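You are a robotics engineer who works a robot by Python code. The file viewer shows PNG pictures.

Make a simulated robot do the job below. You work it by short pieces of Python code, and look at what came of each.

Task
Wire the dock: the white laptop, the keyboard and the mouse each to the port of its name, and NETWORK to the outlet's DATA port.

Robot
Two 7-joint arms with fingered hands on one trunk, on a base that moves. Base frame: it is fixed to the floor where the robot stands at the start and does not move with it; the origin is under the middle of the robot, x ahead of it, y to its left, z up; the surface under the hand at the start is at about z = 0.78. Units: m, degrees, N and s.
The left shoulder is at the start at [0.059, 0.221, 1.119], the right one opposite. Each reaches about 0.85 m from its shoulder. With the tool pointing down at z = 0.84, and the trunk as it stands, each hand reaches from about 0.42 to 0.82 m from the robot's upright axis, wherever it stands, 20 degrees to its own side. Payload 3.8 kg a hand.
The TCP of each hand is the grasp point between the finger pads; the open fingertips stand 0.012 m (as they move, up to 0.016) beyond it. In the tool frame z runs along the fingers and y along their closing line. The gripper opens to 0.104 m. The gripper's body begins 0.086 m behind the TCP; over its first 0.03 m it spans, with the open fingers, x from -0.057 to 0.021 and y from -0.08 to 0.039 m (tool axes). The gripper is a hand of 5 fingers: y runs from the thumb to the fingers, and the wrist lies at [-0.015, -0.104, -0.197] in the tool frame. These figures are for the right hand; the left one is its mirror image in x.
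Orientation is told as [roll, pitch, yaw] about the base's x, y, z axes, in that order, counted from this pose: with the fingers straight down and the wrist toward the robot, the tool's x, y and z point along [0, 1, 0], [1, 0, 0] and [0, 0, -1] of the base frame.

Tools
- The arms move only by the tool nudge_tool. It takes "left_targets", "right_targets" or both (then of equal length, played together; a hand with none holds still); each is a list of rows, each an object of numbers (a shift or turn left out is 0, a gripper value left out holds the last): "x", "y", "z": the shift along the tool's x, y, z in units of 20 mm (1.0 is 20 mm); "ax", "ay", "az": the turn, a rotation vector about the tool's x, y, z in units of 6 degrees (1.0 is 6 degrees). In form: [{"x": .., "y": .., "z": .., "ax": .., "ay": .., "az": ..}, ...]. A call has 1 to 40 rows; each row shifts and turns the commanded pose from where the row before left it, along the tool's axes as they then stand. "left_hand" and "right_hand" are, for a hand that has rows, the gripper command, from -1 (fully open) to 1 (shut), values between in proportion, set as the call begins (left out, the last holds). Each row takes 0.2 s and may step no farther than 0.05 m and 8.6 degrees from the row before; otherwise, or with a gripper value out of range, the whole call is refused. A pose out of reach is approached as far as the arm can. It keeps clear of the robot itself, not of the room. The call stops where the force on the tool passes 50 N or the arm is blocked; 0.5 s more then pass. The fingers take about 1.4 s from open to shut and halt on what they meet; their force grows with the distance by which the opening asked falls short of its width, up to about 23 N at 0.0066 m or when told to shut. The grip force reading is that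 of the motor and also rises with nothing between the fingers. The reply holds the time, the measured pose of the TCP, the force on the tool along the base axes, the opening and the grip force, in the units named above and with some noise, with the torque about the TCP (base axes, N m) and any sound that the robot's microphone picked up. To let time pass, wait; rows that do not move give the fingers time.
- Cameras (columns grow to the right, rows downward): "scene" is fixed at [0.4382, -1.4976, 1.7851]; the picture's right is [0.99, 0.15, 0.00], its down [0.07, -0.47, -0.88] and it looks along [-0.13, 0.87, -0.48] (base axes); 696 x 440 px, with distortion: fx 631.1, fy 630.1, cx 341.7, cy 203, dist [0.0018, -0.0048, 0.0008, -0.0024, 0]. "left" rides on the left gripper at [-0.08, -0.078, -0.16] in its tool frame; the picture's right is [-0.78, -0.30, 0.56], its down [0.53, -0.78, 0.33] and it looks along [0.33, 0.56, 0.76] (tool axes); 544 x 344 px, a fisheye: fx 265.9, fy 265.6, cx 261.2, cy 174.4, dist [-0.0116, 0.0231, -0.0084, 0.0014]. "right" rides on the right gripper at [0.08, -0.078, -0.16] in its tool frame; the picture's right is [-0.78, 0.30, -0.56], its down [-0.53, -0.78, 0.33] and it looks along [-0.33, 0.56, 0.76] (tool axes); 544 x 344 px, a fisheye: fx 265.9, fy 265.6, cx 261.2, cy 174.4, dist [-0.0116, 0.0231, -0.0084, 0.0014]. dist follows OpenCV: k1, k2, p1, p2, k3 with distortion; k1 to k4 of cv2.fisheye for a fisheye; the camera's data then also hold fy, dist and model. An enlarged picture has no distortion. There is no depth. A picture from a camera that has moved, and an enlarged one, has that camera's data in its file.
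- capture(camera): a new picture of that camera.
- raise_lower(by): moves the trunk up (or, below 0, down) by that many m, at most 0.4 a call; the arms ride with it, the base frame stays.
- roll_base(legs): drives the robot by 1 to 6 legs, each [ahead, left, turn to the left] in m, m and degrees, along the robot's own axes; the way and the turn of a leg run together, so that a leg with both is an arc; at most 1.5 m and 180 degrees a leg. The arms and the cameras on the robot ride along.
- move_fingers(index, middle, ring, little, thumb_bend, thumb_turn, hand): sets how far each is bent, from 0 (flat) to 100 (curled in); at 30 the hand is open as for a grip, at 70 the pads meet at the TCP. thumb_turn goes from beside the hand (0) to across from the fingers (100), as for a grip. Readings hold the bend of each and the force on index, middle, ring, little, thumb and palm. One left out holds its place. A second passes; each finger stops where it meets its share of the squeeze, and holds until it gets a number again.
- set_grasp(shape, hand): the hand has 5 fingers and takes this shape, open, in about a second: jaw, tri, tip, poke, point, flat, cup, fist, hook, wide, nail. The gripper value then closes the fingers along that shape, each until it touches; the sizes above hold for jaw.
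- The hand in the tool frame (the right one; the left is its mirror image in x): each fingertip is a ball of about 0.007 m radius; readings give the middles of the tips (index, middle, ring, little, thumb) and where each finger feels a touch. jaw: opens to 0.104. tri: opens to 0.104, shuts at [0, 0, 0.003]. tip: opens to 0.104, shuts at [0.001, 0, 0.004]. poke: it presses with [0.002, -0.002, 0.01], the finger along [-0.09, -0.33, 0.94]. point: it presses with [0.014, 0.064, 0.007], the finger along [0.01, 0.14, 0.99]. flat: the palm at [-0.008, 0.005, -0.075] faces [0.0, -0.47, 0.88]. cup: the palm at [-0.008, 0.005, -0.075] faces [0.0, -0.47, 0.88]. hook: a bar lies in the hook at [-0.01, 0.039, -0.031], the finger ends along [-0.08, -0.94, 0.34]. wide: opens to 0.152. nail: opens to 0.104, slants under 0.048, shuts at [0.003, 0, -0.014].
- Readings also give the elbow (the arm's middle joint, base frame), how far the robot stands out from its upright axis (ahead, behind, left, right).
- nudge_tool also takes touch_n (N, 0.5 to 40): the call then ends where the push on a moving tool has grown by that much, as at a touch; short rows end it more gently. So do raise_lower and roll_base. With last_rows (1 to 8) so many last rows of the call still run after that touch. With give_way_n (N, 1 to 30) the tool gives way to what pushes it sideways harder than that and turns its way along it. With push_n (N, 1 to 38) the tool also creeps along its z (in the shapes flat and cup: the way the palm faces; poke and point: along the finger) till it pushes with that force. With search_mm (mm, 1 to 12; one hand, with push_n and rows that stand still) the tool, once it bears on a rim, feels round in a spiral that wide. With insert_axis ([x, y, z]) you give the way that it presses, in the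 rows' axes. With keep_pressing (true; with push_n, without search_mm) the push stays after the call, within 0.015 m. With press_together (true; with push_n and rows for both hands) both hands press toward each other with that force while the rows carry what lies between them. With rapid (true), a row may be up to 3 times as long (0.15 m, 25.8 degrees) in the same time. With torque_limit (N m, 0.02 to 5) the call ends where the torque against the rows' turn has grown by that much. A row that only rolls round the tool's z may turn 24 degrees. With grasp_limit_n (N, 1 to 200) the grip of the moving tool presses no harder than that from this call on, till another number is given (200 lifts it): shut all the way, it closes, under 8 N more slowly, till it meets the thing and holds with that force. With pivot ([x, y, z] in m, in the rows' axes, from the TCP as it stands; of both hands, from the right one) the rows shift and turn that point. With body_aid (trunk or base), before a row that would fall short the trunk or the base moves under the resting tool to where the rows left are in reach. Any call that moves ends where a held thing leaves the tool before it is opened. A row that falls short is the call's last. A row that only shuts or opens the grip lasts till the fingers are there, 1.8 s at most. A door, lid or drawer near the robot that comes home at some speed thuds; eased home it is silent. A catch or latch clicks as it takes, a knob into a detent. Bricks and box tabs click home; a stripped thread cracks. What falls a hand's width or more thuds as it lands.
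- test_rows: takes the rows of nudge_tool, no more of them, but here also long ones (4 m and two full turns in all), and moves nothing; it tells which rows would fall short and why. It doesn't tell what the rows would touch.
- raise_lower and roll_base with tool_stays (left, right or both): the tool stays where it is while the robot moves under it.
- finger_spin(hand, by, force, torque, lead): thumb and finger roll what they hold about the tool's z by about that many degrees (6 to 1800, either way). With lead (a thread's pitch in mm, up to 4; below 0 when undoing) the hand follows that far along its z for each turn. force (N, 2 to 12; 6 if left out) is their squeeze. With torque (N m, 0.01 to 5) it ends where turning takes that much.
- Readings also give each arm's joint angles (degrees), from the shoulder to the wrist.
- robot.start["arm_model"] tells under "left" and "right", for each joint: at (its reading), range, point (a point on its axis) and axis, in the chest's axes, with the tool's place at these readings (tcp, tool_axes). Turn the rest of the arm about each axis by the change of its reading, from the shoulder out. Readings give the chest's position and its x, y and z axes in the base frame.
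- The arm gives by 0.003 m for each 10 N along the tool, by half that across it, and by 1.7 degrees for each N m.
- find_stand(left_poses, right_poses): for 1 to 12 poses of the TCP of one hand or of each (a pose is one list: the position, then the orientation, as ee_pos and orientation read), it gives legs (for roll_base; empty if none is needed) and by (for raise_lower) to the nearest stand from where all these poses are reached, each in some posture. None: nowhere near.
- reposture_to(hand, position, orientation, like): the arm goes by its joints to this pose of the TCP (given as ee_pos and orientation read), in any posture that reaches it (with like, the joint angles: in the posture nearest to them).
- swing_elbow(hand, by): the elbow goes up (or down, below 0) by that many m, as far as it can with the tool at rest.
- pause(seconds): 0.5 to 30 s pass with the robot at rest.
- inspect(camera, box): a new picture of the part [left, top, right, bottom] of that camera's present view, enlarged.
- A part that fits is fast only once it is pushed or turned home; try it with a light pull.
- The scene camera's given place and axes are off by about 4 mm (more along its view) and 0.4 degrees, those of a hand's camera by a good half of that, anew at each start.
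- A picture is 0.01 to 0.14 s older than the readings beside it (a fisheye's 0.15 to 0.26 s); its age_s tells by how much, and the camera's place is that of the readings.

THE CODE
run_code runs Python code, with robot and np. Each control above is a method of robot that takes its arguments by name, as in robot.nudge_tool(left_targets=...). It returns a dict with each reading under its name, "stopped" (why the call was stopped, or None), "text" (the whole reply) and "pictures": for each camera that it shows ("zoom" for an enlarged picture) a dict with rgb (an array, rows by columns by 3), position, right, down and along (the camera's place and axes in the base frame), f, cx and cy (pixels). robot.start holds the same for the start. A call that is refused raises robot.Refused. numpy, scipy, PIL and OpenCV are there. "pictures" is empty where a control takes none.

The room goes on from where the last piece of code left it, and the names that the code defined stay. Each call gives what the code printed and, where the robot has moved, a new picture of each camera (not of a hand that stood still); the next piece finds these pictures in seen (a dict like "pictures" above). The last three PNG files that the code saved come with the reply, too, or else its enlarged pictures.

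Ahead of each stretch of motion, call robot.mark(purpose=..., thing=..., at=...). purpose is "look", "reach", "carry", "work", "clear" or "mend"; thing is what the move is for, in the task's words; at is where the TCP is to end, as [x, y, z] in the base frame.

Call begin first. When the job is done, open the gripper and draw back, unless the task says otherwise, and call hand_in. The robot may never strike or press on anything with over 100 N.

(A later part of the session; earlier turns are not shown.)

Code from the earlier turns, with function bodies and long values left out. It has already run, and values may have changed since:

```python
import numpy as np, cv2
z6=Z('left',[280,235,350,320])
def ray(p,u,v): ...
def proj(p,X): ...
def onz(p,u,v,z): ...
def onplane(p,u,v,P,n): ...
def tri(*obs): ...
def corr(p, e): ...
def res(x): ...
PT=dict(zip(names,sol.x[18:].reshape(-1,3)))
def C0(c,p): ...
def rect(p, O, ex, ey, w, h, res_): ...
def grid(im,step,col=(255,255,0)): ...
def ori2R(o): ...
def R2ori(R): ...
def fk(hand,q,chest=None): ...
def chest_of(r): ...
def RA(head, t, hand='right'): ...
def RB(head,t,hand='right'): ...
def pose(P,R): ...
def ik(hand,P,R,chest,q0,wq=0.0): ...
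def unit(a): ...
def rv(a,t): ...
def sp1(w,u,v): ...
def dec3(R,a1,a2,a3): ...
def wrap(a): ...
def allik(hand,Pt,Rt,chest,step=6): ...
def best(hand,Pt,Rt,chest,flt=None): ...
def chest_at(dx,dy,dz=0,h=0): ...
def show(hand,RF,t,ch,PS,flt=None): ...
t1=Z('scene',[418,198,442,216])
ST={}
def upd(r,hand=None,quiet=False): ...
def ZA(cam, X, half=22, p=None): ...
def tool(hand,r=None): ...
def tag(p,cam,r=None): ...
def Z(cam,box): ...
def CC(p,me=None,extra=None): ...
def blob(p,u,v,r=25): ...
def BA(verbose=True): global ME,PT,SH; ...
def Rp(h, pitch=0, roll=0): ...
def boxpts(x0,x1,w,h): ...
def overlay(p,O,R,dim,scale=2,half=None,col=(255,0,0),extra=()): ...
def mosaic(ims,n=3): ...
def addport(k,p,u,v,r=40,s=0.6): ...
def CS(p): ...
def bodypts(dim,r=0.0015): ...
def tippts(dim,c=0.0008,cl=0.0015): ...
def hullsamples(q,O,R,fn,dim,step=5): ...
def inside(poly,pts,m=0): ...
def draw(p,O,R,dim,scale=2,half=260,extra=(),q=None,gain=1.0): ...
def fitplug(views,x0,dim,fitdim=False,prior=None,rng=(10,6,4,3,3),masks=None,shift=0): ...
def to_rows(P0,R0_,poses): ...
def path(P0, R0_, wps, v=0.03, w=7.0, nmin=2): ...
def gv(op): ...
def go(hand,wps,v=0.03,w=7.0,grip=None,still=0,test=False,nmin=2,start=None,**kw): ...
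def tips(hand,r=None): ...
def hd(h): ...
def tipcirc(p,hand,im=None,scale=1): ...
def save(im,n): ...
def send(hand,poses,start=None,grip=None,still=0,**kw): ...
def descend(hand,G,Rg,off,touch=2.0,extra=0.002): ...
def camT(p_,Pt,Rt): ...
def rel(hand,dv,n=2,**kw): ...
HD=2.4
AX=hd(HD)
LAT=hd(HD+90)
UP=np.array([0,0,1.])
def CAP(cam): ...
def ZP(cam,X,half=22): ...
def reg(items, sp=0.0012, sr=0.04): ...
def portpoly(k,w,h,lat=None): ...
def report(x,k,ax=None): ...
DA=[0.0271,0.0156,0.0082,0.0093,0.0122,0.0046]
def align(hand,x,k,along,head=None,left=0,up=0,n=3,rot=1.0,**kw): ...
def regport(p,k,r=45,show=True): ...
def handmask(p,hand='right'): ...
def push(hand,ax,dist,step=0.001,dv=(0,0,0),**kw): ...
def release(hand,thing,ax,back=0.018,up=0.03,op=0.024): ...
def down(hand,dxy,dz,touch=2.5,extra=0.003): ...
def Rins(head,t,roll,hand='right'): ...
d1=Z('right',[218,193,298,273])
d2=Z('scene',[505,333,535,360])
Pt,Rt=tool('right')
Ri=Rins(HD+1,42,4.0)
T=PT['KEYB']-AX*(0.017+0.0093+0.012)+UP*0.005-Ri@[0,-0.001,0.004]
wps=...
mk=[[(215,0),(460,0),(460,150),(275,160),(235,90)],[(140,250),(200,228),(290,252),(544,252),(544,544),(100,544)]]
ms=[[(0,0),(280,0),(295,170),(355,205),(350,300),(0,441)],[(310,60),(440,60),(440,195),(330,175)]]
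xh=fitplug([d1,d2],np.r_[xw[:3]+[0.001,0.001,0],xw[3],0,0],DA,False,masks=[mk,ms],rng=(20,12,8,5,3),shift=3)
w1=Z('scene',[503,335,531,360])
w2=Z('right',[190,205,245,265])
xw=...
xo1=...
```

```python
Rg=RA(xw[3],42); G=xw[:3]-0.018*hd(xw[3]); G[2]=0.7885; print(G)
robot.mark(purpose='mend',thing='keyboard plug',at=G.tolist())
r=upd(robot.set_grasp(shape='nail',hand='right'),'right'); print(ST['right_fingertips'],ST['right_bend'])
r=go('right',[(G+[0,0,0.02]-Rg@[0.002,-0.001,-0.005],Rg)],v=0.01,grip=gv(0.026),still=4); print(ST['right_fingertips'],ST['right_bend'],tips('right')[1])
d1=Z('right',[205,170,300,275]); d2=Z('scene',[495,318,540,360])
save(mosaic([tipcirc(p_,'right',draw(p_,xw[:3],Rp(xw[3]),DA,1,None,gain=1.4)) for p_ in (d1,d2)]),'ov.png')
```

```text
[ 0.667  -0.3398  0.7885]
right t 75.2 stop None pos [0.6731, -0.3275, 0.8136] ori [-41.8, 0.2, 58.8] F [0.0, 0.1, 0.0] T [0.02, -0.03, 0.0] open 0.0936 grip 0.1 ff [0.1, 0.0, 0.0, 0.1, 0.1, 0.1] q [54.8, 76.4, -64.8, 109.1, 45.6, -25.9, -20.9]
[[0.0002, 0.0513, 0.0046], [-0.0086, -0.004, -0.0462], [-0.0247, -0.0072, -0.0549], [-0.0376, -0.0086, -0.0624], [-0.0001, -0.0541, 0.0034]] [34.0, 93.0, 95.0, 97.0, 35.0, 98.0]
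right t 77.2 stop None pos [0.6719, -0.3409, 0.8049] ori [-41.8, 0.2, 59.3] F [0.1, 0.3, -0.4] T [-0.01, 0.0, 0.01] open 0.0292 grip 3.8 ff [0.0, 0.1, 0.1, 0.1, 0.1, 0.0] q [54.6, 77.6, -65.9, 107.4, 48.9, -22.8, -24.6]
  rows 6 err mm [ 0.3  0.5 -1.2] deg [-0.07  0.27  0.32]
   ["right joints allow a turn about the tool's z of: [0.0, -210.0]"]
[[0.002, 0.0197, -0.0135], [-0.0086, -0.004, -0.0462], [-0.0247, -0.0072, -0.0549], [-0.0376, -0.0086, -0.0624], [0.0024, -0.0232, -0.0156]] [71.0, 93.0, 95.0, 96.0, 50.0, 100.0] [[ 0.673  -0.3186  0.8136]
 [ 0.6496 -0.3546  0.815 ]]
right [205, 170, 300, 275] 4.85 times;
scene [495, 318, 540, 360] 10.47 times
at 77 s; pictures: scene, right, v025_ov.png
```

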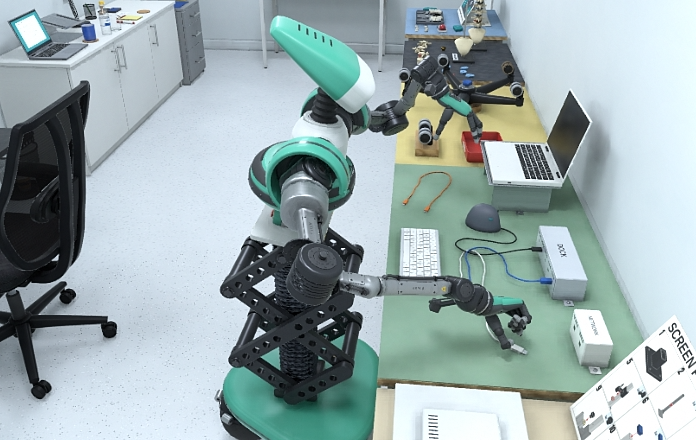

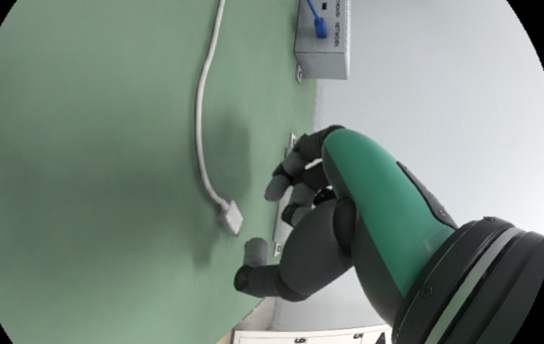

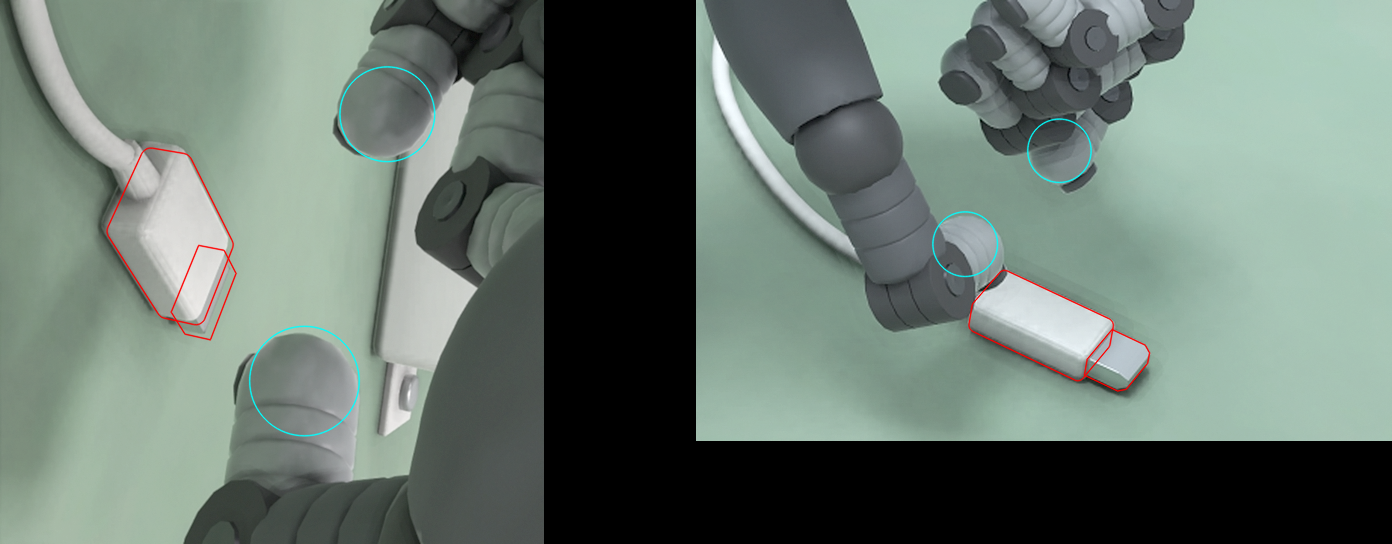

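```python
import time
def NP(G,R,hand): return np.array(G)-R@[0.002 if hand=='right' else -0.002,-0.001,-0.010]
def task(hand,RF,t,G,h):
    R=RF(h,t,hand); return (hand,NP(G,R,hand),R)
def mg(tk,ch,step=10):
    o=[x for x in allik(tk[0],tk[1],tk[2],ch,step) if x[2][2]>0.92]
    return max(o,key=lambda x:x[0]) if o else (-1,None,None)
gK=PT['KEYB']-0.017*AX; gL=PT['LAPTOP']-0.016*AX; gLap=PT['lport']-0.016*LAT
TK={'Rwhite':task('right',RB,0,[0.667,-0.34,0.783],-31),'RKEYB':task('right',RB,0,gK,2.4),'RLAP':task('right',RB,0,gL,2.4),
 'Rblue2':('right',np.array([0.568,-0.14,0.79]),RA(-96,35)),'RDATA':('right',PT['DATA']-0.019*AX+0.006*UP,RA(2.4,35)),
 'Ror1':task('right',RB,0,[0.445,0.293,0.782],-107),'Rlap':task('right',RB,0,gLap,92.4),
 'Lwhite':task('left',RB,0,[0.667,-0.34,0.783],-31),'LKEYB':task('left',RB,0,gK,2.4),'LLAP':task('left',RB,0,gL,2.4),'Lor2B':task('left',RB,0,[0.372,0.33,0.782],-107),'Lor1B':task('left',RB,0,[0.445,0.293,0.782],-107),'Lor1A':task('left',RA,0,[0.445,0.293,0.782],-107),'LlapA':task('left',RA,0,gLap,92.4)}
t0=time.time(); print(' '*18,' '.join('%6s'%k for k in TK))
for dx,dy,h in [(0.1,0,0),(0.13,0,0),(0.13,0.1,0),(0.13,0.2,0),(0.13,0.3,0),(0.13,0.45,0),(0.11,0,15),(0.11,0.08,15),(0.11,0.16,15),(0.1,0,25),(0.1,0.08,25),(0.13,-0.2,0),(0.13,-0.3,0),(0.11,-0.1,-15),(0.11,-0.2,-15),(0.1,0,-25),(0.1,-0.1,-25),(0.1,-0.2,-25)]:
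    ch=chest_at(dx,dy,0,h); print('%5.2f %5.2f %5d '%(dx,dy,h),' '.join('%6d'%mg(TK[k],ch)[0] for k in TK))
print(time.time()-t0)
```

```text
Rwhite  RKEYB   RLAP Rblue2  RDATA   Ror1   Rlap Lwhite  LKEYB   LLAP  Lor2B  Lor1B  Lor1A  LlapA
 0.10  0.00     0      18     -1     -1     20     45     -1     -1     -1     -1     -1     -1      4     19     40
 0.13  0.00     0      18     10     -1     18     58     -1     -1     -1     -1     -1     -1     -1     20     33
 0.13  0.10     0      21     21     21     19     29     10     16     -1     -1     -1     -1     -1     25     32
 0.13  0.20     0      26     25     22     16     -1     31     35     -1     -1     -1     -1     -1     30     37
 0.13  0.30     0      -1     26     27     20     -1     40     41     -1     -1     -1     -1      7     29     41
 0.13  0.45     0      -1     35     31     36     -1     31     32     -1     -1     -1     19     23      5     13
 0.11  0.00    15      16     20     18     12     64      7     15     -1     -1     -1      4     11     22     53
 0.11  0.08    15      18     20     18     12     48     27     33     -1     -1     -1     -1      7     24     50
 0.11  0.16    15      27     22     21      9     -1     43     40     -1     -1     -1     -1      7     25     42
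 0.10  0.00    25      22     18     18     12     53     24     32     -1     -1     -1     11     20     20     44
 0.10  0.08    25      28     20     19      7     50     42     37     -1     -1     -1      4     16     23     36
 0.13 -0.20     0      17     -1     -1      9     65     -1     -1     -1     20     21     27     29     28     53
 0.13 -0.30     0      10     -1     -1     -1     56     -1     -1     17     24     23     33     39     30     61
 0.11 -0.10   -15      10     -1     -1     13     35     -1     -1     -1     18     18     14     12     27     34
 0.11 -0.20   -15      -1     -1     -1     -1     35     -1     -1     16     21     18     34     31     34     47
 0.10  0.00   -25      -1     -1     -1     19     -1     -1     -1     -1     15     16      0     -1     18     22
 0.10 -0.10   -25      -1     -1     -1      5     -1     -1     -1     -1     18     17     18     14     25     32
 0.10 -0.20   -25      -1     -1     -1     -1     -1     -1     -1     22     18     20     30     34     33     42
5.5483317375183105
at 77 s; pictures: none, as the robot has not moved
```

```python
sc=Z('scene',[320,250,400,320]); 
TK['Ror2']=task('right',RB,0,[0.372,0.33,0.782],-107)
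keys=['Rwhite','RKEYB','Lor1A','LlapA','Ror2','RLAP','Rblue2','RDATA']
print(' '*18,' '.join('%6s'%k for k in keys))
def clear(dx,dy,h):
    c=np.array([dx,dy,0])+rv([0,0,1],np.radians(h))@[0.19,-0.135,0]; return 0.3623-(c[1]+0.4759)*0.0392-c[0]
for dx,dy,h in [(0.09,0.02,20),(0.09,0.06,20),(0.08,0,25),(0.08,0.04,25),(0.08,0.08,25),(0.07,0.0,30),(0.07,0.05,30),(0.06,0.0,30),(0.06,0.04,25),(0.06,0.08,25)]:
    ch=chest_at(dx,dy,0,h); print('%5.2f %5.2f %5d '%(dx,dy,h),' '.join('%6d'%mg(TK[k],ch)[0] for k in keys),round(clear(dx,dy,h),3))
def fam(tk,ch):
    o=[x for x in allik(tk[0],tk[1],tk[2],ch,6) if x[2][2]>0.92]
    for s in (1,-1):
        for e in (1,-1):
            oo=[x for x in o if x[1][5]*s>0 and x[1][0]*e>0]
            if oo: b=max(oo,key=lambda x:x[0]); print('   ',round(b[0]),b[1].round(0),b[2].round(2))
print('white now'); fam(TK['Rwhite'],chest_of(ST))
for k in keys[1:]: print(k); fam(TK[k],chest_at(0.08,0.04,0,25))
```

```text
scene [320, 250, 400, 320] 6.28 times;
                   Rwhite  RKEYB  Lor1A  LlapA   Ror2   RLAP Rblue2  RDATA
 0.09  0.02    20      16     18     19     49     14     20     14     59 0.031
 0.09  0.06    20      20     20     20     44     23     18     13     49 0.029
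 0.08  0.00    25      19     18     19     39     17     19     13     61 0.036
 0.08  0.04    25      21     19     20     36     26     17     13     54 0.034
 0.08  0.08    25      28     21     20     32     35     19     10     41 0.033
 0.07  0.00    30      24     18     18     28     25     18     14     52 0.042
 0.07  0.05    30      29     20     18     24     36     18     10     49 0.04
 0.06  0.00    30      23     18     18     25     25     19     16     55 0.052
 0.06  0.04    25      24     19     17     32     26     20     16     46 0.054
 0.06  0.08    25      28     21     18     27     35     19     14     29 0.053
white now
    21 [ 102.   30. -124.   60.  -90.   94.  -30.] [ 0.43 -0.34  1.11]
    21 [ 102.   30. -124.   60.   90.  -94.  150.] [ 0.43 -0.34  1.11]
RKEYB
    20 [ 105.   37. -121.   67.  -98.   95.  -38.] [ 0.52 -0.17  1.13]
    20 [ 105.   37. -121.   67.   82.  -95.  142.] [ 0.52 -0.17  1.13]
Lor1A
    21 [ 107.    7. -126.   77.  -60.   93.   18.] [0.3  0.4  1.14]
    13 [ 100.   11. -116.   77.  110.  -99. -159.] [0.29 0.41 1.11]
LlapA
    35 [ 105.   12. -105.   68. -105.   49. -137.] [0.29 0.42 1.14]
    37 [ 94.  14. -88.  68.  62. -58.  39.] [0.29 0.42 1.09]
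Ror2
    27 [ 81.   4. -91.  72. -72.  71. 103.] [ 0.47 -0.01  1.02]
    27 [ 81.   4. -91.  72. 108. -71. -77.] [ 0.47 -0.01  1.02]
RLAP
    20 [ 106.   27. -125.   59.  -91.   95.  -37.] [ 0.52 -0.12  1.13]
    20 [ 106.   27. -125.   59.   89.  -95.  143.] [ 0.52 -0.12  1.13]
Rblue2
    13 [ 107.   68. -130.  131. -144.  101.  -89.] [ 0.46 -0.32  1.12]
    13 [ -48.  131.   20.  131. -131.   87.  -74.] [ 0.48 -0.25  1.2 ]
    13 [ 107.   68. -130.  131.   36. -101.   91.] [ 0.46 -0.32  1.12]
    13 [-48. 131.  20. 131.  49. -87. 106.] [ 0.48 -0.25  1.2 ]
RDATA
    55 [ 67.  87. -80.  57. -25.  57.  42.] [ 0.39 -0.38  1.1 ]
    29 [-37. 105.  -2.  57.  11.  55.  26.] [ 0.41 -0.36  1.15]
    47 [  10.   71.    8.   57.  117.  -68. -125.] [ 0.37 -0.37  1.03]
    10 [ -39.  111.  -10.   57. -154.  -57. -160.] [ 0.43 -0.34  1.16]
at 77 s; pictures: 170_zoom.png
```

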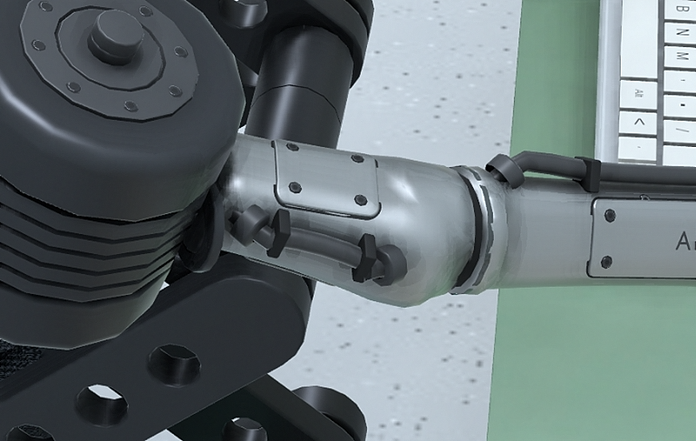

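```python
n1=Z('right',[215,225,315,320]); n2=Z('scene',[492,322,522,352])
Pt,Rt=tool('right')
def gridtool(p,x,ys,zs,scale=2):
    im=cv2.resize(np.ascontiguousarray(p['rgb']),None,fx=scale,fy=scale,interpolation=cv2.INTER_CUBIC); im=(255*(im/255.)**(1/1.5)).astype(np.uint8); q=CC(p)
    for y in ys:
        uv=(proj(q,[Pt+Rt@[x,y,z] for z in (zs[0],zs[-1])])*scale).astype(int); cv2.line(im,tuple(uv[0]),tuple(uv[1]),(255,255,0),1,cv2.LINE_AA); cv2.putText(im,'%d'%(y*1000),tuple(uv[1]),0,0.5,(255,0,0),1)
    for z in zs:
        uv=(proj(q,[Pt+Rt@[x,y,z] for y in (ys[0],ys[-1])])*scale).astype(int); cv2.line(im,tuple(uv[0]),tuple(uv[1]),(255,255,0),1,cv2.LINE_AA); cv2.putText(im,'%d'%(z*1000),tuple(uv[1]),0,0.5,(0,0,255),1)
    return im
save(gridtool(n1,0.011,np.arange(-0.06,-0.009,0.01),np.arange(-0.04,0.001,0.01)),'th.png'); save(n2['rgb'],'th2.png')
```

```text
right [215, 225, 315, 320] 4.77 times;
scene [492, 322, 522, 352] 14.63 times
at 77 s; pictures: v026_th.png, v027_th2.png
```

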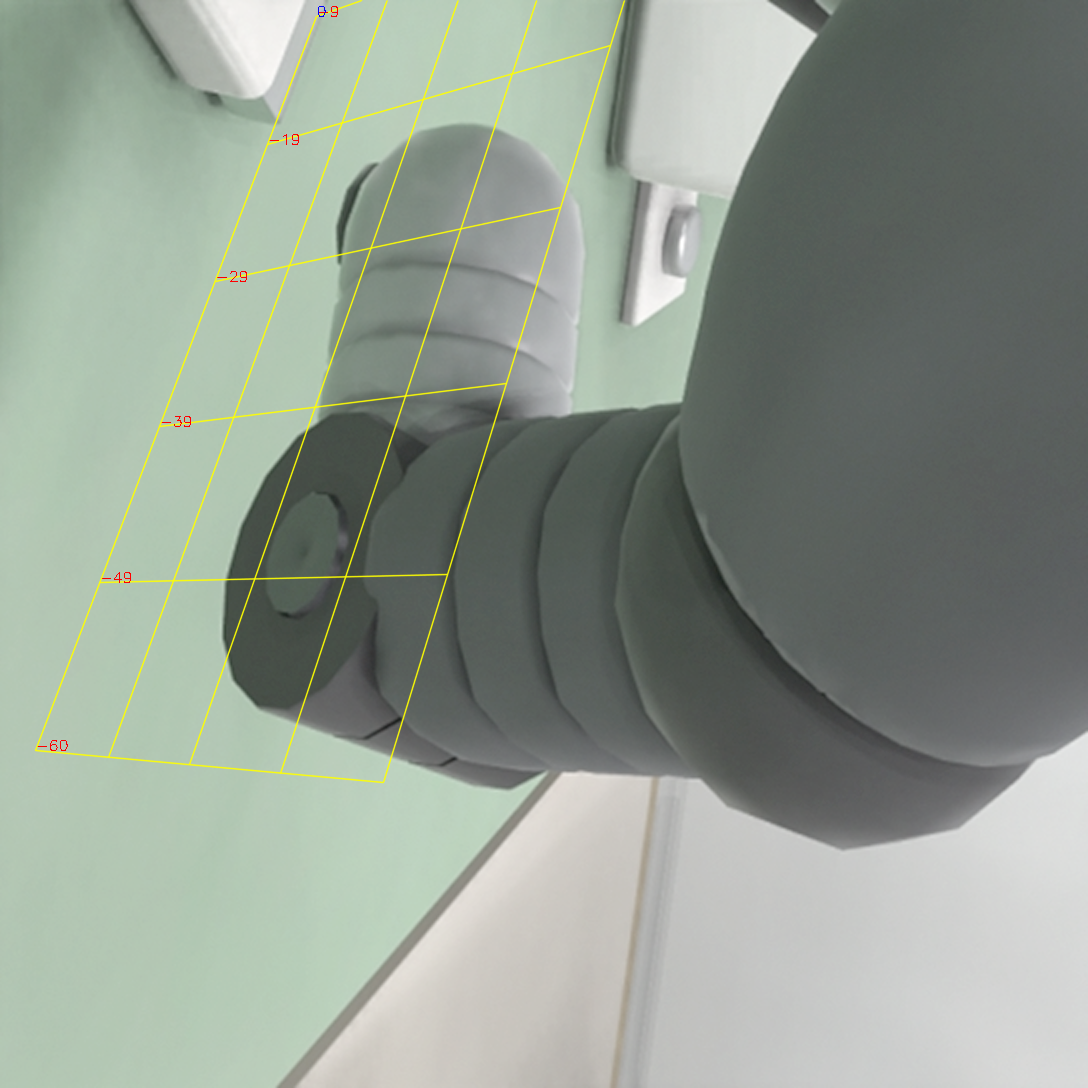

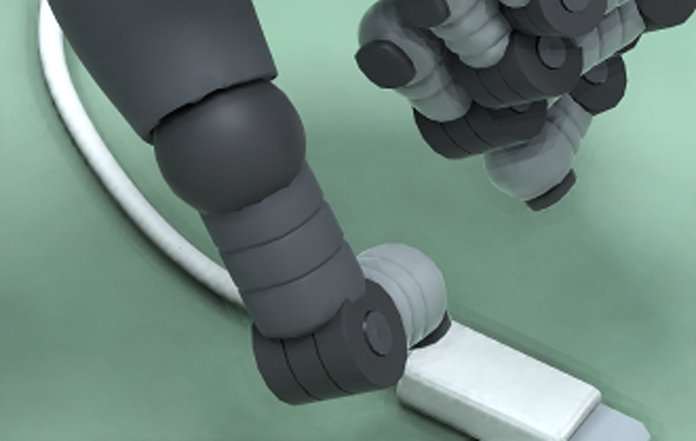

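```python
Rg=RB(xw[3],0); G=xw[:3]-0.018*hd(xw[3]); G[2]=0.783; NOFF=np.array([0.002,-0.0015,-0.010]); T=G-Rg@NOFF; print(T,R2ori(Rg))
wps=[(np.array([0.668,-0.338,0.835]),ori2R([-28,0,30])),(np.array([0.665,-0.338,0.84]),ori2R([-8,0,-35])),(T+[0,0,0.05],ori2R([0,0,-90])),(T+[0,0,0.018],Rg)]
go('right',wps,v=0.03,w=7.5,test=True);
```

```text
[ 0.6645 -0.34    0.773 ] [   0.        0.     -121.0237]
27 every row is in reach
right fingertips at the last pose, as now bent (base frame): [[0.656, -0.359, 0.805], [0.659, -0.333, 0.838], [0.646, -0.322, 0.846], [0.637, -0.315, 0.853], [0.678, -0.322, 0.807]]
at 77 s; pictures: scene
```

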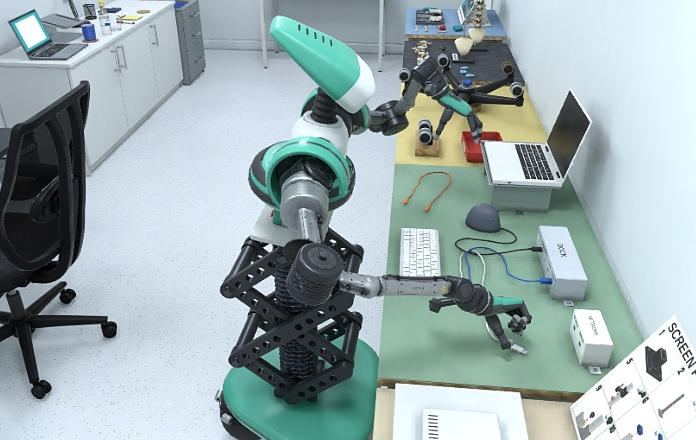

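```python
robot.mark(purpose='mend',thing='keyboard plug',at=T.tolist())
r=go('right',wps,v=0.03,w=7.5,still=1); print(tips('right'))
d1=Z('right',[205,170,300,275]); d2=Z('scene',[495,322,540,362])
save(mosaic([tipcirc(p_,'right',draw(p_,xw[:3],Rp(xw[3]),DA,1,None,gain=1.4)) for p_ in (d1,d2)]),'ov.png')
```

```text
right t 82.9 stop None pos [0.6647, -0.3398, 0.7912] ori [0.2, 0.0, -121.1] F [0.5, 0.8, 0.3] T [-0.01, -0.01, -0.01] open 0.0262 grip 0.1 ff [0.0, 0.1, 0.0, 0.1, 0.1, 0.0] q [77.5, 34.3, -73.1, 62.7, 50.6, -115.6, 143.6]
  rows 28 err mm [0.2 0.2 0.2] deg [-0.1  -0.17 -0.08]
   ["right joints allow a turn about the tool's z of: [40.0, -240.0]"]
(array([[ 0.0023,  0.0216, -0.0149],
       [ 0.0022, -0.0216, -0.0146]]), array([[ 0.6555, -0.3595,  0.8061],
       [ 0.6777, -0.3224,  0.8058]]))
right [205, 170, 300, 275] 4.85 times;
scene [495, 322, 540, 362] 10.97 times
at 83 s; pictures: scene, right, v028_ov.png
```

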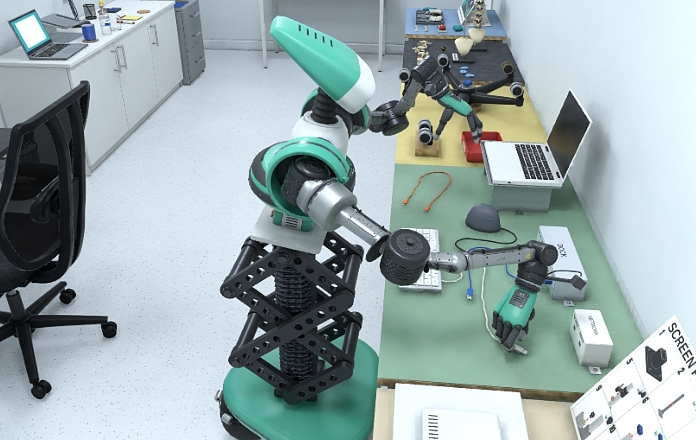

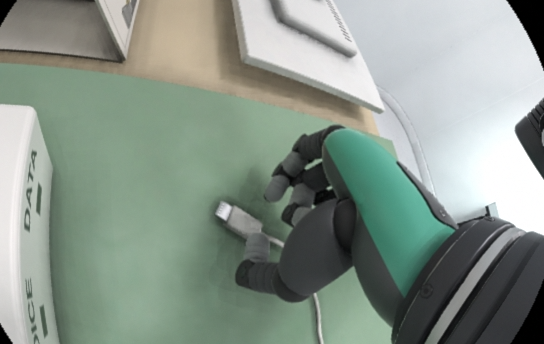

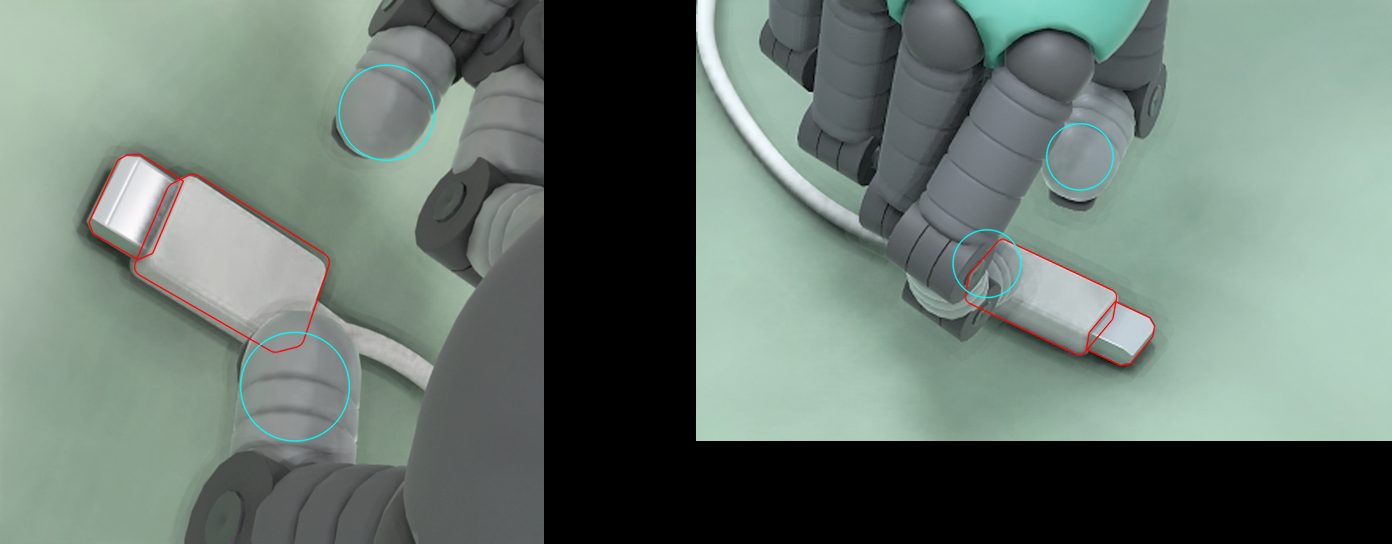

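```python
e0=ST['right_elbow'][2]; print(ST['right_elbow'])
r=upd(robot.swing_elbow(hand='right',by=float(1.10-e0)),'right'); print(ST['right_elbow'],tips('right'))
dv=G-tips('right')[1].mean(0); print(dv)
r=down('right',[dv[0]+0.0005,dv[1]+0.0008],0.0175,touch=2.5,extra=0.003); print(tips('right'))
d1=Z('right',[205,170,300,275]); d2=Z('scene',[500,330,532,362])
```

```text
[0.3995, -0.3599, 1.0245]
right t 84.2 stop None pos [0.6658, -0.341, 0.7923] ori [0.3, -0.1, -120.7] F [-0.4, 0.1, 1.7] T [0.02, 0.02, -0.02] open 0.0262 grip 0.1 ff [0.0, 0.0, 0.1, 0.0, 0.1, 0.0] q [98.8, 33.4, -112.8, 62.8, 81.4, -100.8, 150.4]
[0.4182, -0.3603, 1.1043] (array([[ 0.0023,  0.0216, -0.0149],
       [ 0.0022, -0.0216, -0.0146]]), array([[ 0.6567, -0.3607,  0.8072],
       [ 0.6787, -0.3235,  0.8069]]))
[-0.0007  0.0023 -0.0241]
right t 87.4 stop stopped in row 13 (right hand): the force on the tool changed by as much as was asked; the commanded pose now lies on the row's line, as far along as the tool got pos [0.6638, -0.3381, 0.7738] ori [0.3, -0.1, -121.0] F [-1.2, -0.6, 1.1] T [-0.07, 0.0, -0.02] open 0.0258 grip 0.1 ff [2.2, 0.0, 0.0, 0.0, 0.1, 0.1] q [96.5, 32.1, -112.4, 60.8, 80.7, -99.5, 150.5]
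  rows 14 err mm [-1.8 -0.2  2.6] deg [-0.  -0.  -0.3]
   ["stopped in row 13 (right hand): the force on the tool changed by as much as was asked; the commanded pose now lies on the row's line, as far along as the tool got", 'right_touch: [[0.0058, 0.0158, -0.0065], -, -, -, -]']
(array([[ 0.0017,  0.0199, -0.0134],
       [ 0.0022, -0.0216, -0.0146]]), array([[ 0.655 , -0.356 ,  0.7872],
       [ 0.6768, -0.3207,  0.7884]]))
right [205, 170, 300, 275] 4.85 times;
scene [500, 330, 532, 362] 13.72 times
at 87 s; pictures: scene, right, 181_zoom.png, 182_zoom.png
```

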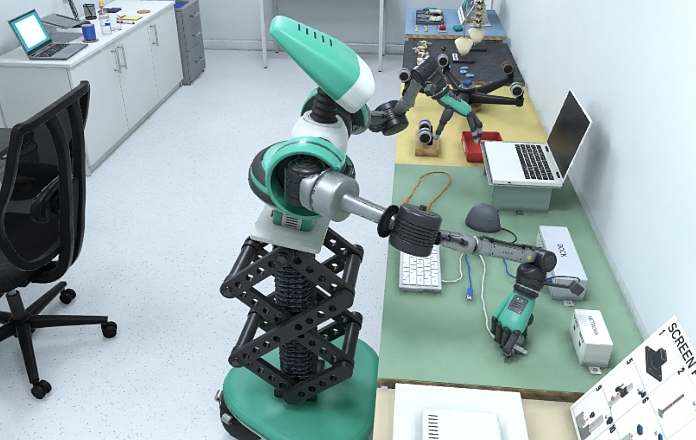

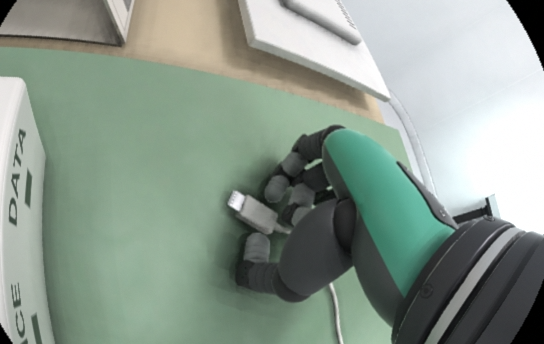

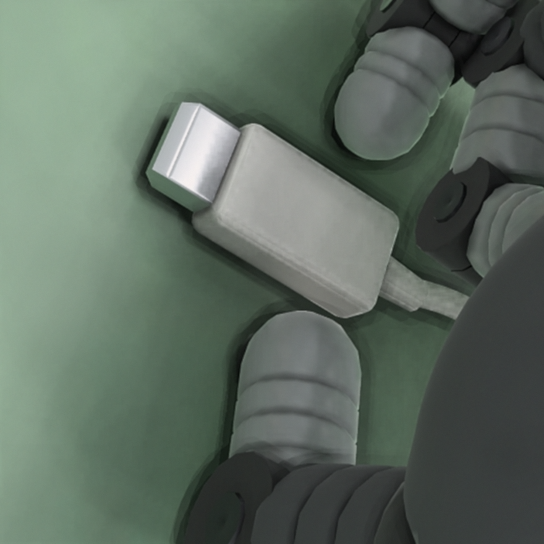

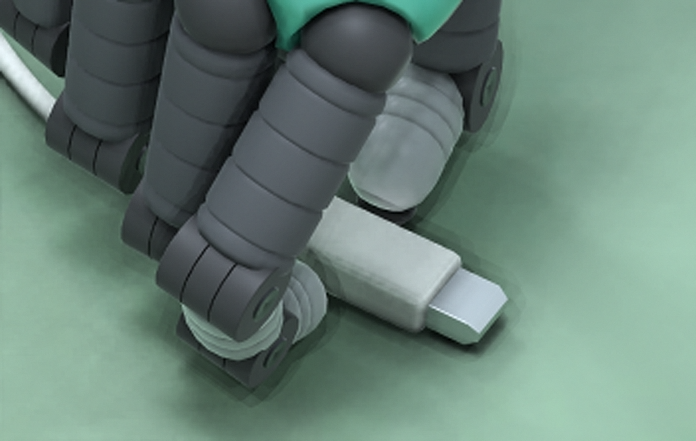

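```python
r=send('right',[],still=3,push_n=3)
r=send('right',[],grip=1.0,still=3,grasp_limit_n=5,push_n=3); print(tips('right'))
d1=Z('right',[215,175,295,265]); d2=Z('scene',[500,330,532,362])
```

```text
right t 88.2 stop None pos [0.664, -0.3383, 0.774] ori [0.3, -0.1, -121.0] F [-0.4, -1.0, 3.4] T [-0.07, 0.02, -0.04] open 0.0254 grip 0.2 ff [3.2, 0.1, 0.0, 0.0, 0.2, 0.1] q [96.5, 32.1, -112.4, 60.7, 80.7, -99.5, 150.5]
   ['right_mean force: [-0.43, -0.59, 2.87]', 'right_touch: [[0.0065, 0.0166, -0.0055], -, -, -, -]']
right t 89.5 stop None pos [0.6637, -0.3382, 0.7734] ori [0.3, -0.1, -121.0] F [-0.6, 0.0, 3.0] T [-0.01, 0.0, -0.01] open 0.0123 grip 5.3 ff [7.1, 0.1, 0.0, 0.0, 4.2, 0.0] q [96.4, 32.1, -112.4, 60.7, 80.7, -99.5, 150.5]
   ['right_mean force: [-0.27, -0.63, 2.35]', 'right_touch: [[0.0039, 0.0113, -0.0103], -, -, -, [0.0023, -0.0089, -0.0129]]']
(array([[ 0.0035,  0.012 , -0.0132],
       [ 0.0036, -0.0147, -0.0158]]), array([[ 0.6605, -0.3502,  0.7866],
       [ 0.6743, -0.3274,  0.7892]]))
right [215, 175, 295, 265] 5.73 times;
scene [500, 330, 532, 362] 13.72 times
at 89 s; pictures: scene, right, 186_zoom.png, 187_zoom.png
```

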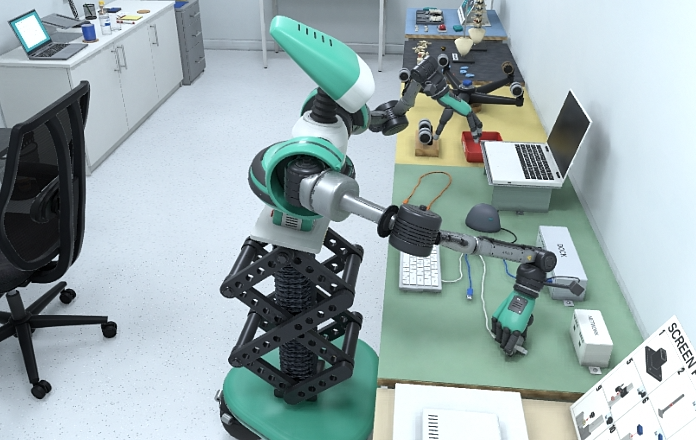

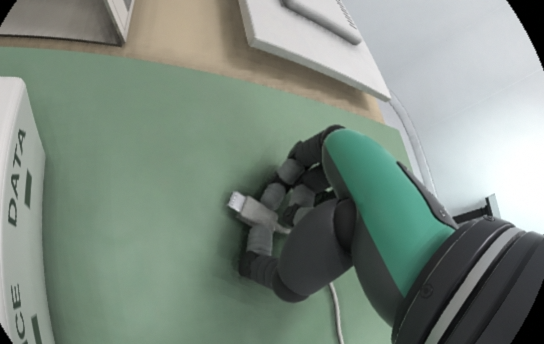

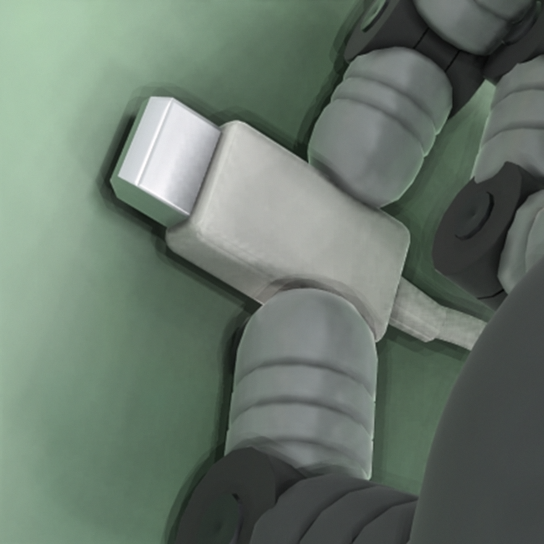

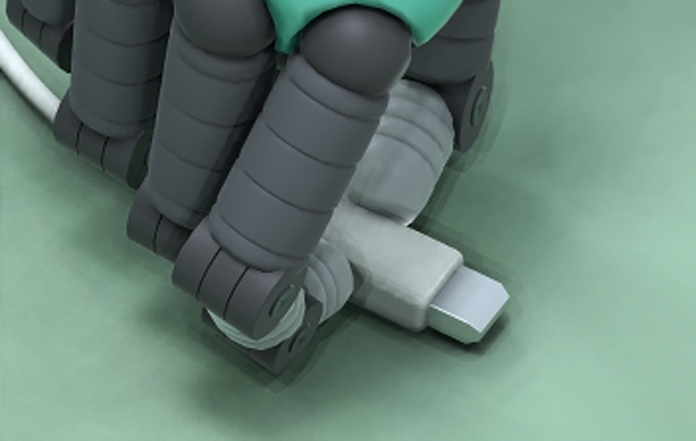

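```python
def regplug(p,x,dim,masks=None,rng=(20,12,8,5,3)):
    # shift this shot's camera so that the plug (known pose) fits
    y=fitplug([p],x[:6],dim,False,masks=[masks],rng=rng,prior=[.003,.003,.003,.01,.01,.01])
    e=SH.get(p['shot'],np.zeros(6)).copy(); e[:3]-=y[:3]-x[:3]; SH[p['shot']]=e; print('cam shift',(e[:3]*1000).round(1))
mk=[[(305,40),(460,40),(460,150),(400,215),(305,175)],[(230,310),(300,275),(385,310),(385,544),(230,544)]]
ms=[[(0,0),(500,0),(460,170),(415,232),(350,215),(360,300),(330,441),(0,441)]]
xh=fitplug([d2],np.r_[xw[:2],0.7828,xw[3],0,0],DA,False,masks=[ms],rng=(12,8,5,3),prior=[.003,.003,.0001,3,.3,.3])
regplug(d1,xh,DA,mk)
Rh=Rp(*xh[3:6])
for nm,a,b in (('index',(366,152),(315,277)),('thumb',(306,359),(392,183))):
    X,e=tri((CS(d1),*a),(CS(d2),*b)); print(nm,(Rh.T@(X-xh[:3])*1000).round(1),e)
def circ(im,p,X,r=0.007,scale=1):
    q=CS(p); u,v=(proj(q,X)[0]+0.5)*scale-0.5; rad=scale*r*q['f']/((X-q['position'])@q['along']); cv2.circle(im,(int(u*16),int(v*16)),int(rad*16),(0,255,255),1,cv2.LINE_AA,4); return im
Xs=[tri((CS(d1),*a),(CS(d2),*b))[0] for a,b in (((366,152),(315,277)),((306,359),(392,183)))]
ims=[]
for p_ in (d1,d2):
    im=draw(p_,xh[:3],Rh,DA,1,None,gain=1.4)
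    for X,r_ in zip(Xs,(0.007,0.0075)): circ(im,p_,X,r_)
    ims.append(im)
save(mosaic(ims),'ov.png')
```

```text
fit [ 0.6829 -0.3472  0.7828] [-31.3  -0.    0. ] [27.1 15.6  8.2  9.3 12.2  4.6] med px 0.24 n 72 shift [[0.0, -0.0]]
fit [ 0.6822 -0.3474  0.785 ] [-31.3  -0.    0. ] [27.1 15.6  8.2  9.3 12.2  4.6] med px 0.44 n 119 shift [[0.0, -0.0]]
cam shift [ 0.8  0.1 -2.2]
index [-17.  -13.4   3.3] [0.4, 0.4]
thumb [-17.1  14.4   5. ] [0.6, 0.6]
at 89 s; pictures: v029_ov.png
```

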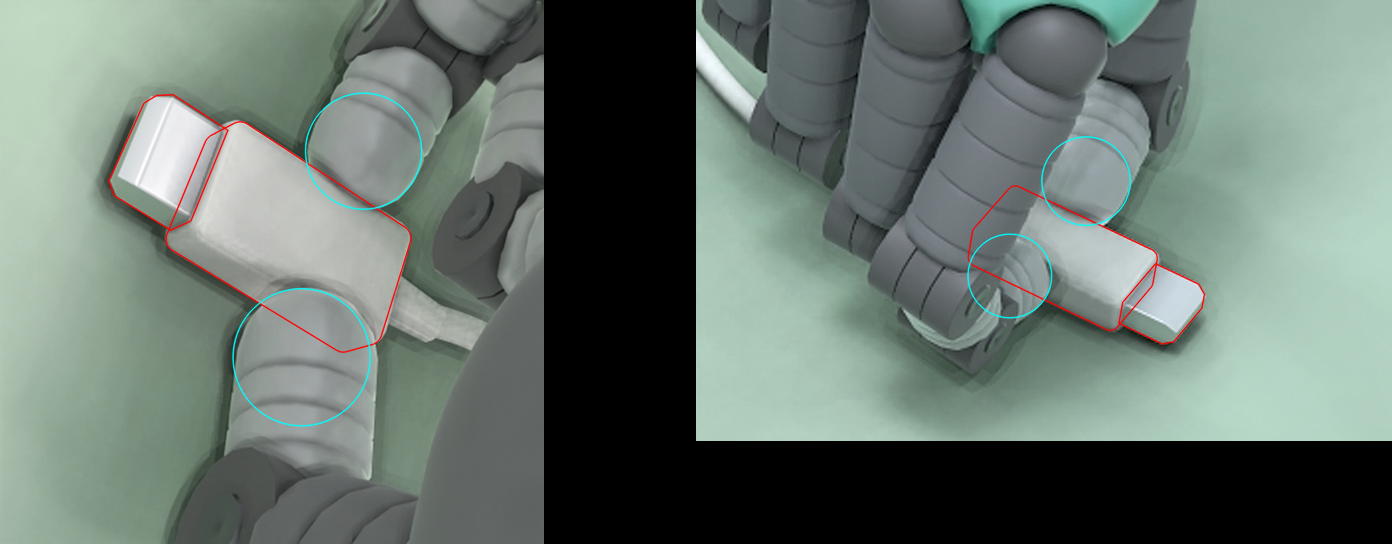

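```python
robot.mark(purpose='carry',thing='keyboard plug',at=(PT['KEYB']-0.04*AX).tolist())
Pt,Rt=tool('right')
r=send('right',[(Pt+UP*z,Rt) for z in (0.003,0.008,0.016,0.024)],still=1); print(tips('right'))
d1=Z('right',[215,175,295,265]); d2=Z('scene',[500,325,532,357])
```

```text
right t 90.7 stop None pos [0.6636, -0.3368, 0.7965] ori [0.2, 0.0, -120.9] F [-0.2, 0.6, 0.1] T [0.0, 0.02, 0.01] open 0.0113 grip 4.8 ff [5.1, 0.1, 0.0, 0.0, 5.1, 0.0] q [98.6, 33.7, -111.4, 63.4, 80.7, -101.9, 150.6]
  rows 5 err mm [-0.1  1.4 -0.9] deg [0.14 0.03 0.1 ]
   ['right_touch: [[0.002, 0.0071, -0.0116], -, -, -, [0.0021, -0.0093, -0.0127]]']
(array([[ 0.0021,  0.0123, -0.0131],
       [ 0.0028, -0.0151, -0.0147]]), array([[ 0.659 , -0.3484,  0.8096],
       [ 0.6737, -0.3253,  0.8112]]))
right [215, 175, 295, 265] 5.73 times;
scene [500, 325, 532, 357] 13.72 times
at 91 s; pictures: scene, right, 190_zoom.png, 191_zoom.png
```

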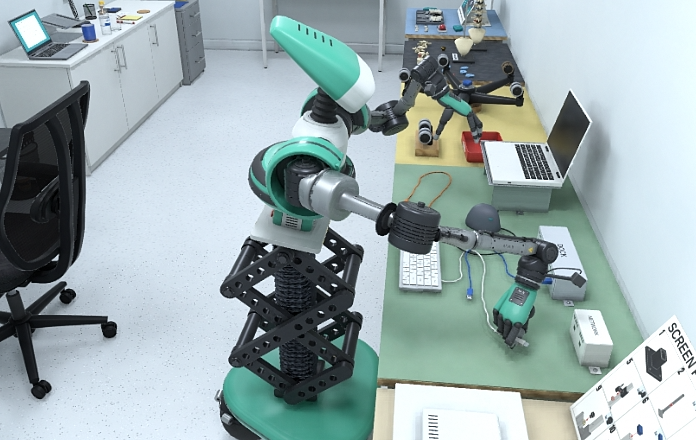

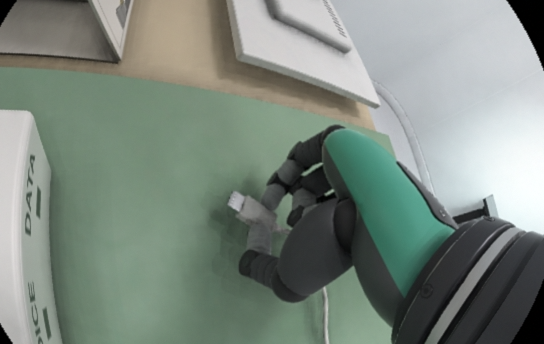

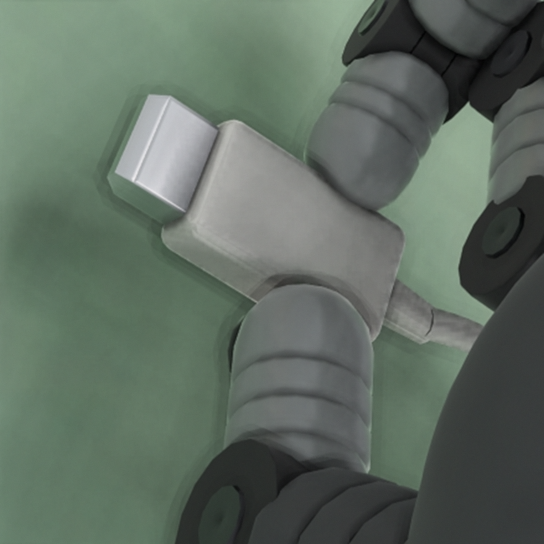

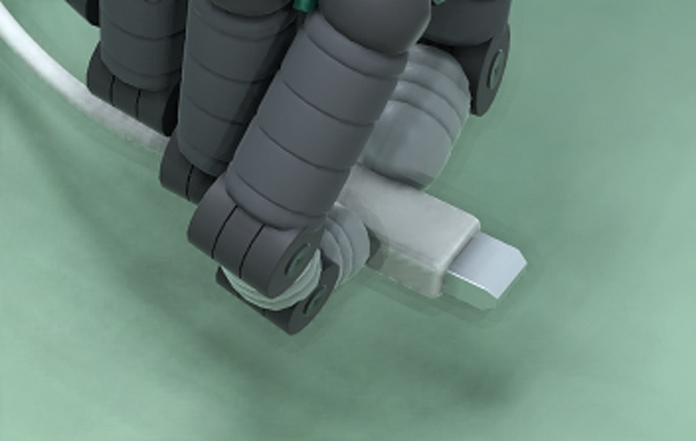

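```python
Pt,Rt=tool('right')
r=go('right',[(Pt+[-0.002,0.004,0.055],Rt)],v=0.012)
th=24.; d=rv([0,0,1],-np.radians(th/2))@[-0.035,0.03,0]; print(d)
r=upd(robot.roll_base(legs=[[float(d[0]),float(d[1]),th]])); print(ST['robot x, y, heading'],ST['chest position'],ST['chest axes'])
d1=Z('right',[215,175,295,265]); d2=Z('scene',[440,215,570,345])
```

```text
right t 92.6 stop None pos [0.6619, -0.3336, 0.8505] ori [0.3, 0.0, -120.9] F [0.3, -0.5, -0.5] T [0.0, 0.0, 0.03] open 0.0113 grip 5.3 ff [5.0, 0.0, 0.0, 0.0, 5.1, 0.1] q [103.5, 36.2, -108.9, 68.0, 81.1, -108.1, 150.5]
  rows 7 err mm [ 0.3 -0.8 -1. ] deg [-0.05 -0.09  0.  ]
   ["right joints allow a turn about the tool's z of: [40.0, -270.0]", 'right_touch: [[0.002, 0.0073, -0.0118], -, -, -, [0.0015, -0.0088, -0.0132]]']
[-0.028   0.0366  0.    ]
left t 94.5 stop None pos [0.3478, 0.4111, 1.0599] ori [0.0, 0.0, 24.0] F [0.3, -0.5, 0.0] T [-0.01, -0.01, 0.01] open 0.1038 grip 0.0 ff [0.0, 0.1, 0.0, 0.0, 0.0, 0.0] q [57.9, 55.1, -12.8, 136.5, 65.2, -114.3, 48.5]
right t 94.5 stop None pos [0.7146, -0.0446, 0.8518] ori [0.3, 0.0, -96.8] F [-0.9, -0.4, 0.0] T [0.0, 0.0, -0.03] open 0.0112 grip 5.1 ff [5.8, 0.0, 0.0, 0.1, 5.8, 0.0] q [103.5, 36.2, -108.9, 68.0, 81.1, -108.1, 150.5]
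[0.0674, 0.0289, 24.1] [0.082, 0.039, 1.1252] [[0.8998, 0.4008, -0.1723], [-0.407, 0.9134, -0.0004], [0.1572, 0.0705, 0.985]]
right [215, 175, 295, 265] 5.73 times;
scene [440, 215, 570, 345] 3.38 times;
at 95 s; pictures: scene, right, left, 195_zoom.png, 196_zoom.png
```

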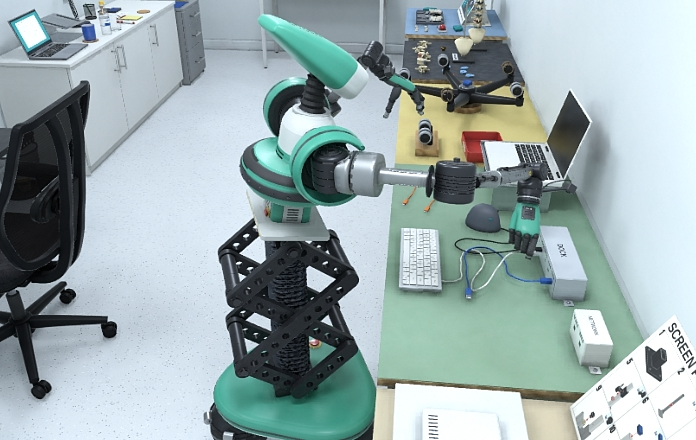

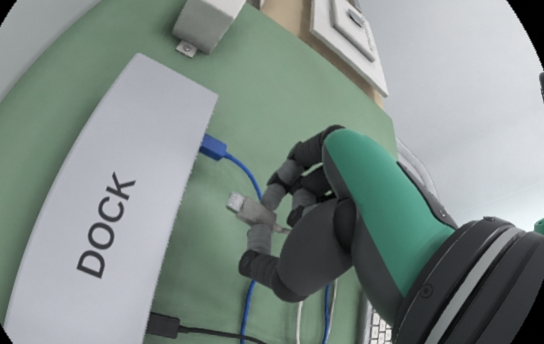

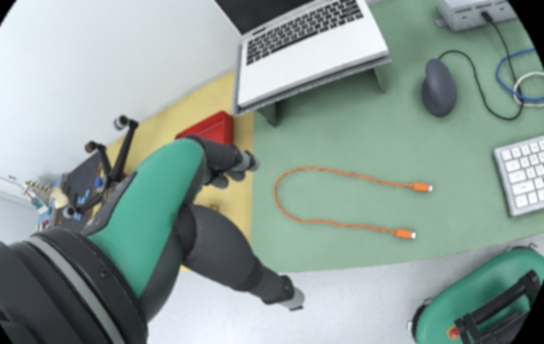

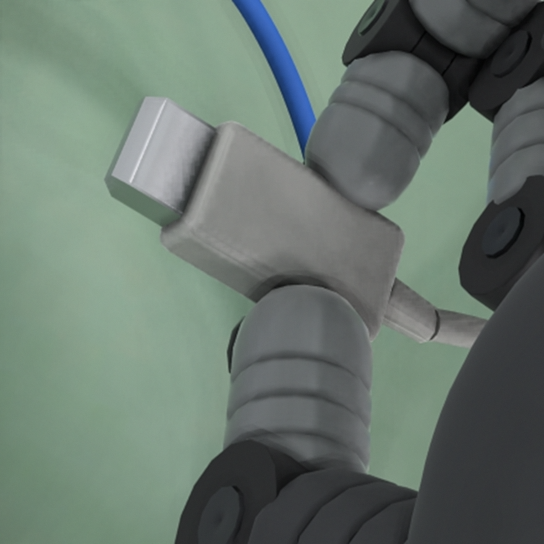

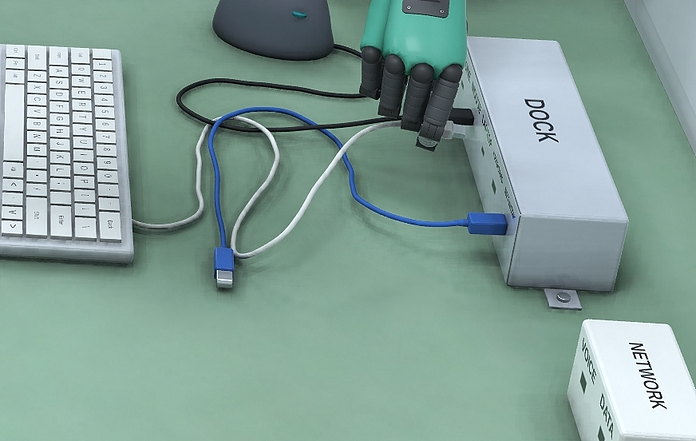

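```python
Pt,Rt=tool('right'); Gp=tips('right')[1].mean(0); O=Gp+0.017*hd(-7)-0.004*UP
d2=ZP('scene',O,13)
mk=[[(300,40),(460,40),(460,150),(400,215),(300,175)],[(230,310),(290,275),(385,300),(385,544),(230,544)]]
x1=fitplug([d1],np.r_[O,-7,0,0],DA,False,masks=[mk],rng=(25,15,8,5,3),prior=[.002,.002,.002,8,8,8]); report(x1,'KEYB')
save(mosaic([draw(p_,x1[:3],Rp(*x1[3:6]),DA,2,390,gain=1.3) for p_ in (d1,d2)]),'ov.png')
```

```text
scene [522, 239, 548, 265] 14.75 times
fit [ 0.7332 -0.0473  0.8602] [-6.8 -0.   1. ] [27.1 15.6  8.2  9.3 12.2  4.6] med px 0.49 n 121 shift [[0.0, -0.0]]
tip rel port: along -28.9 left 8.9 up 43.3 | heading -9.2 pitch -0.0 roll 1.0
at 95 s; pictures: v030_ov.png
```

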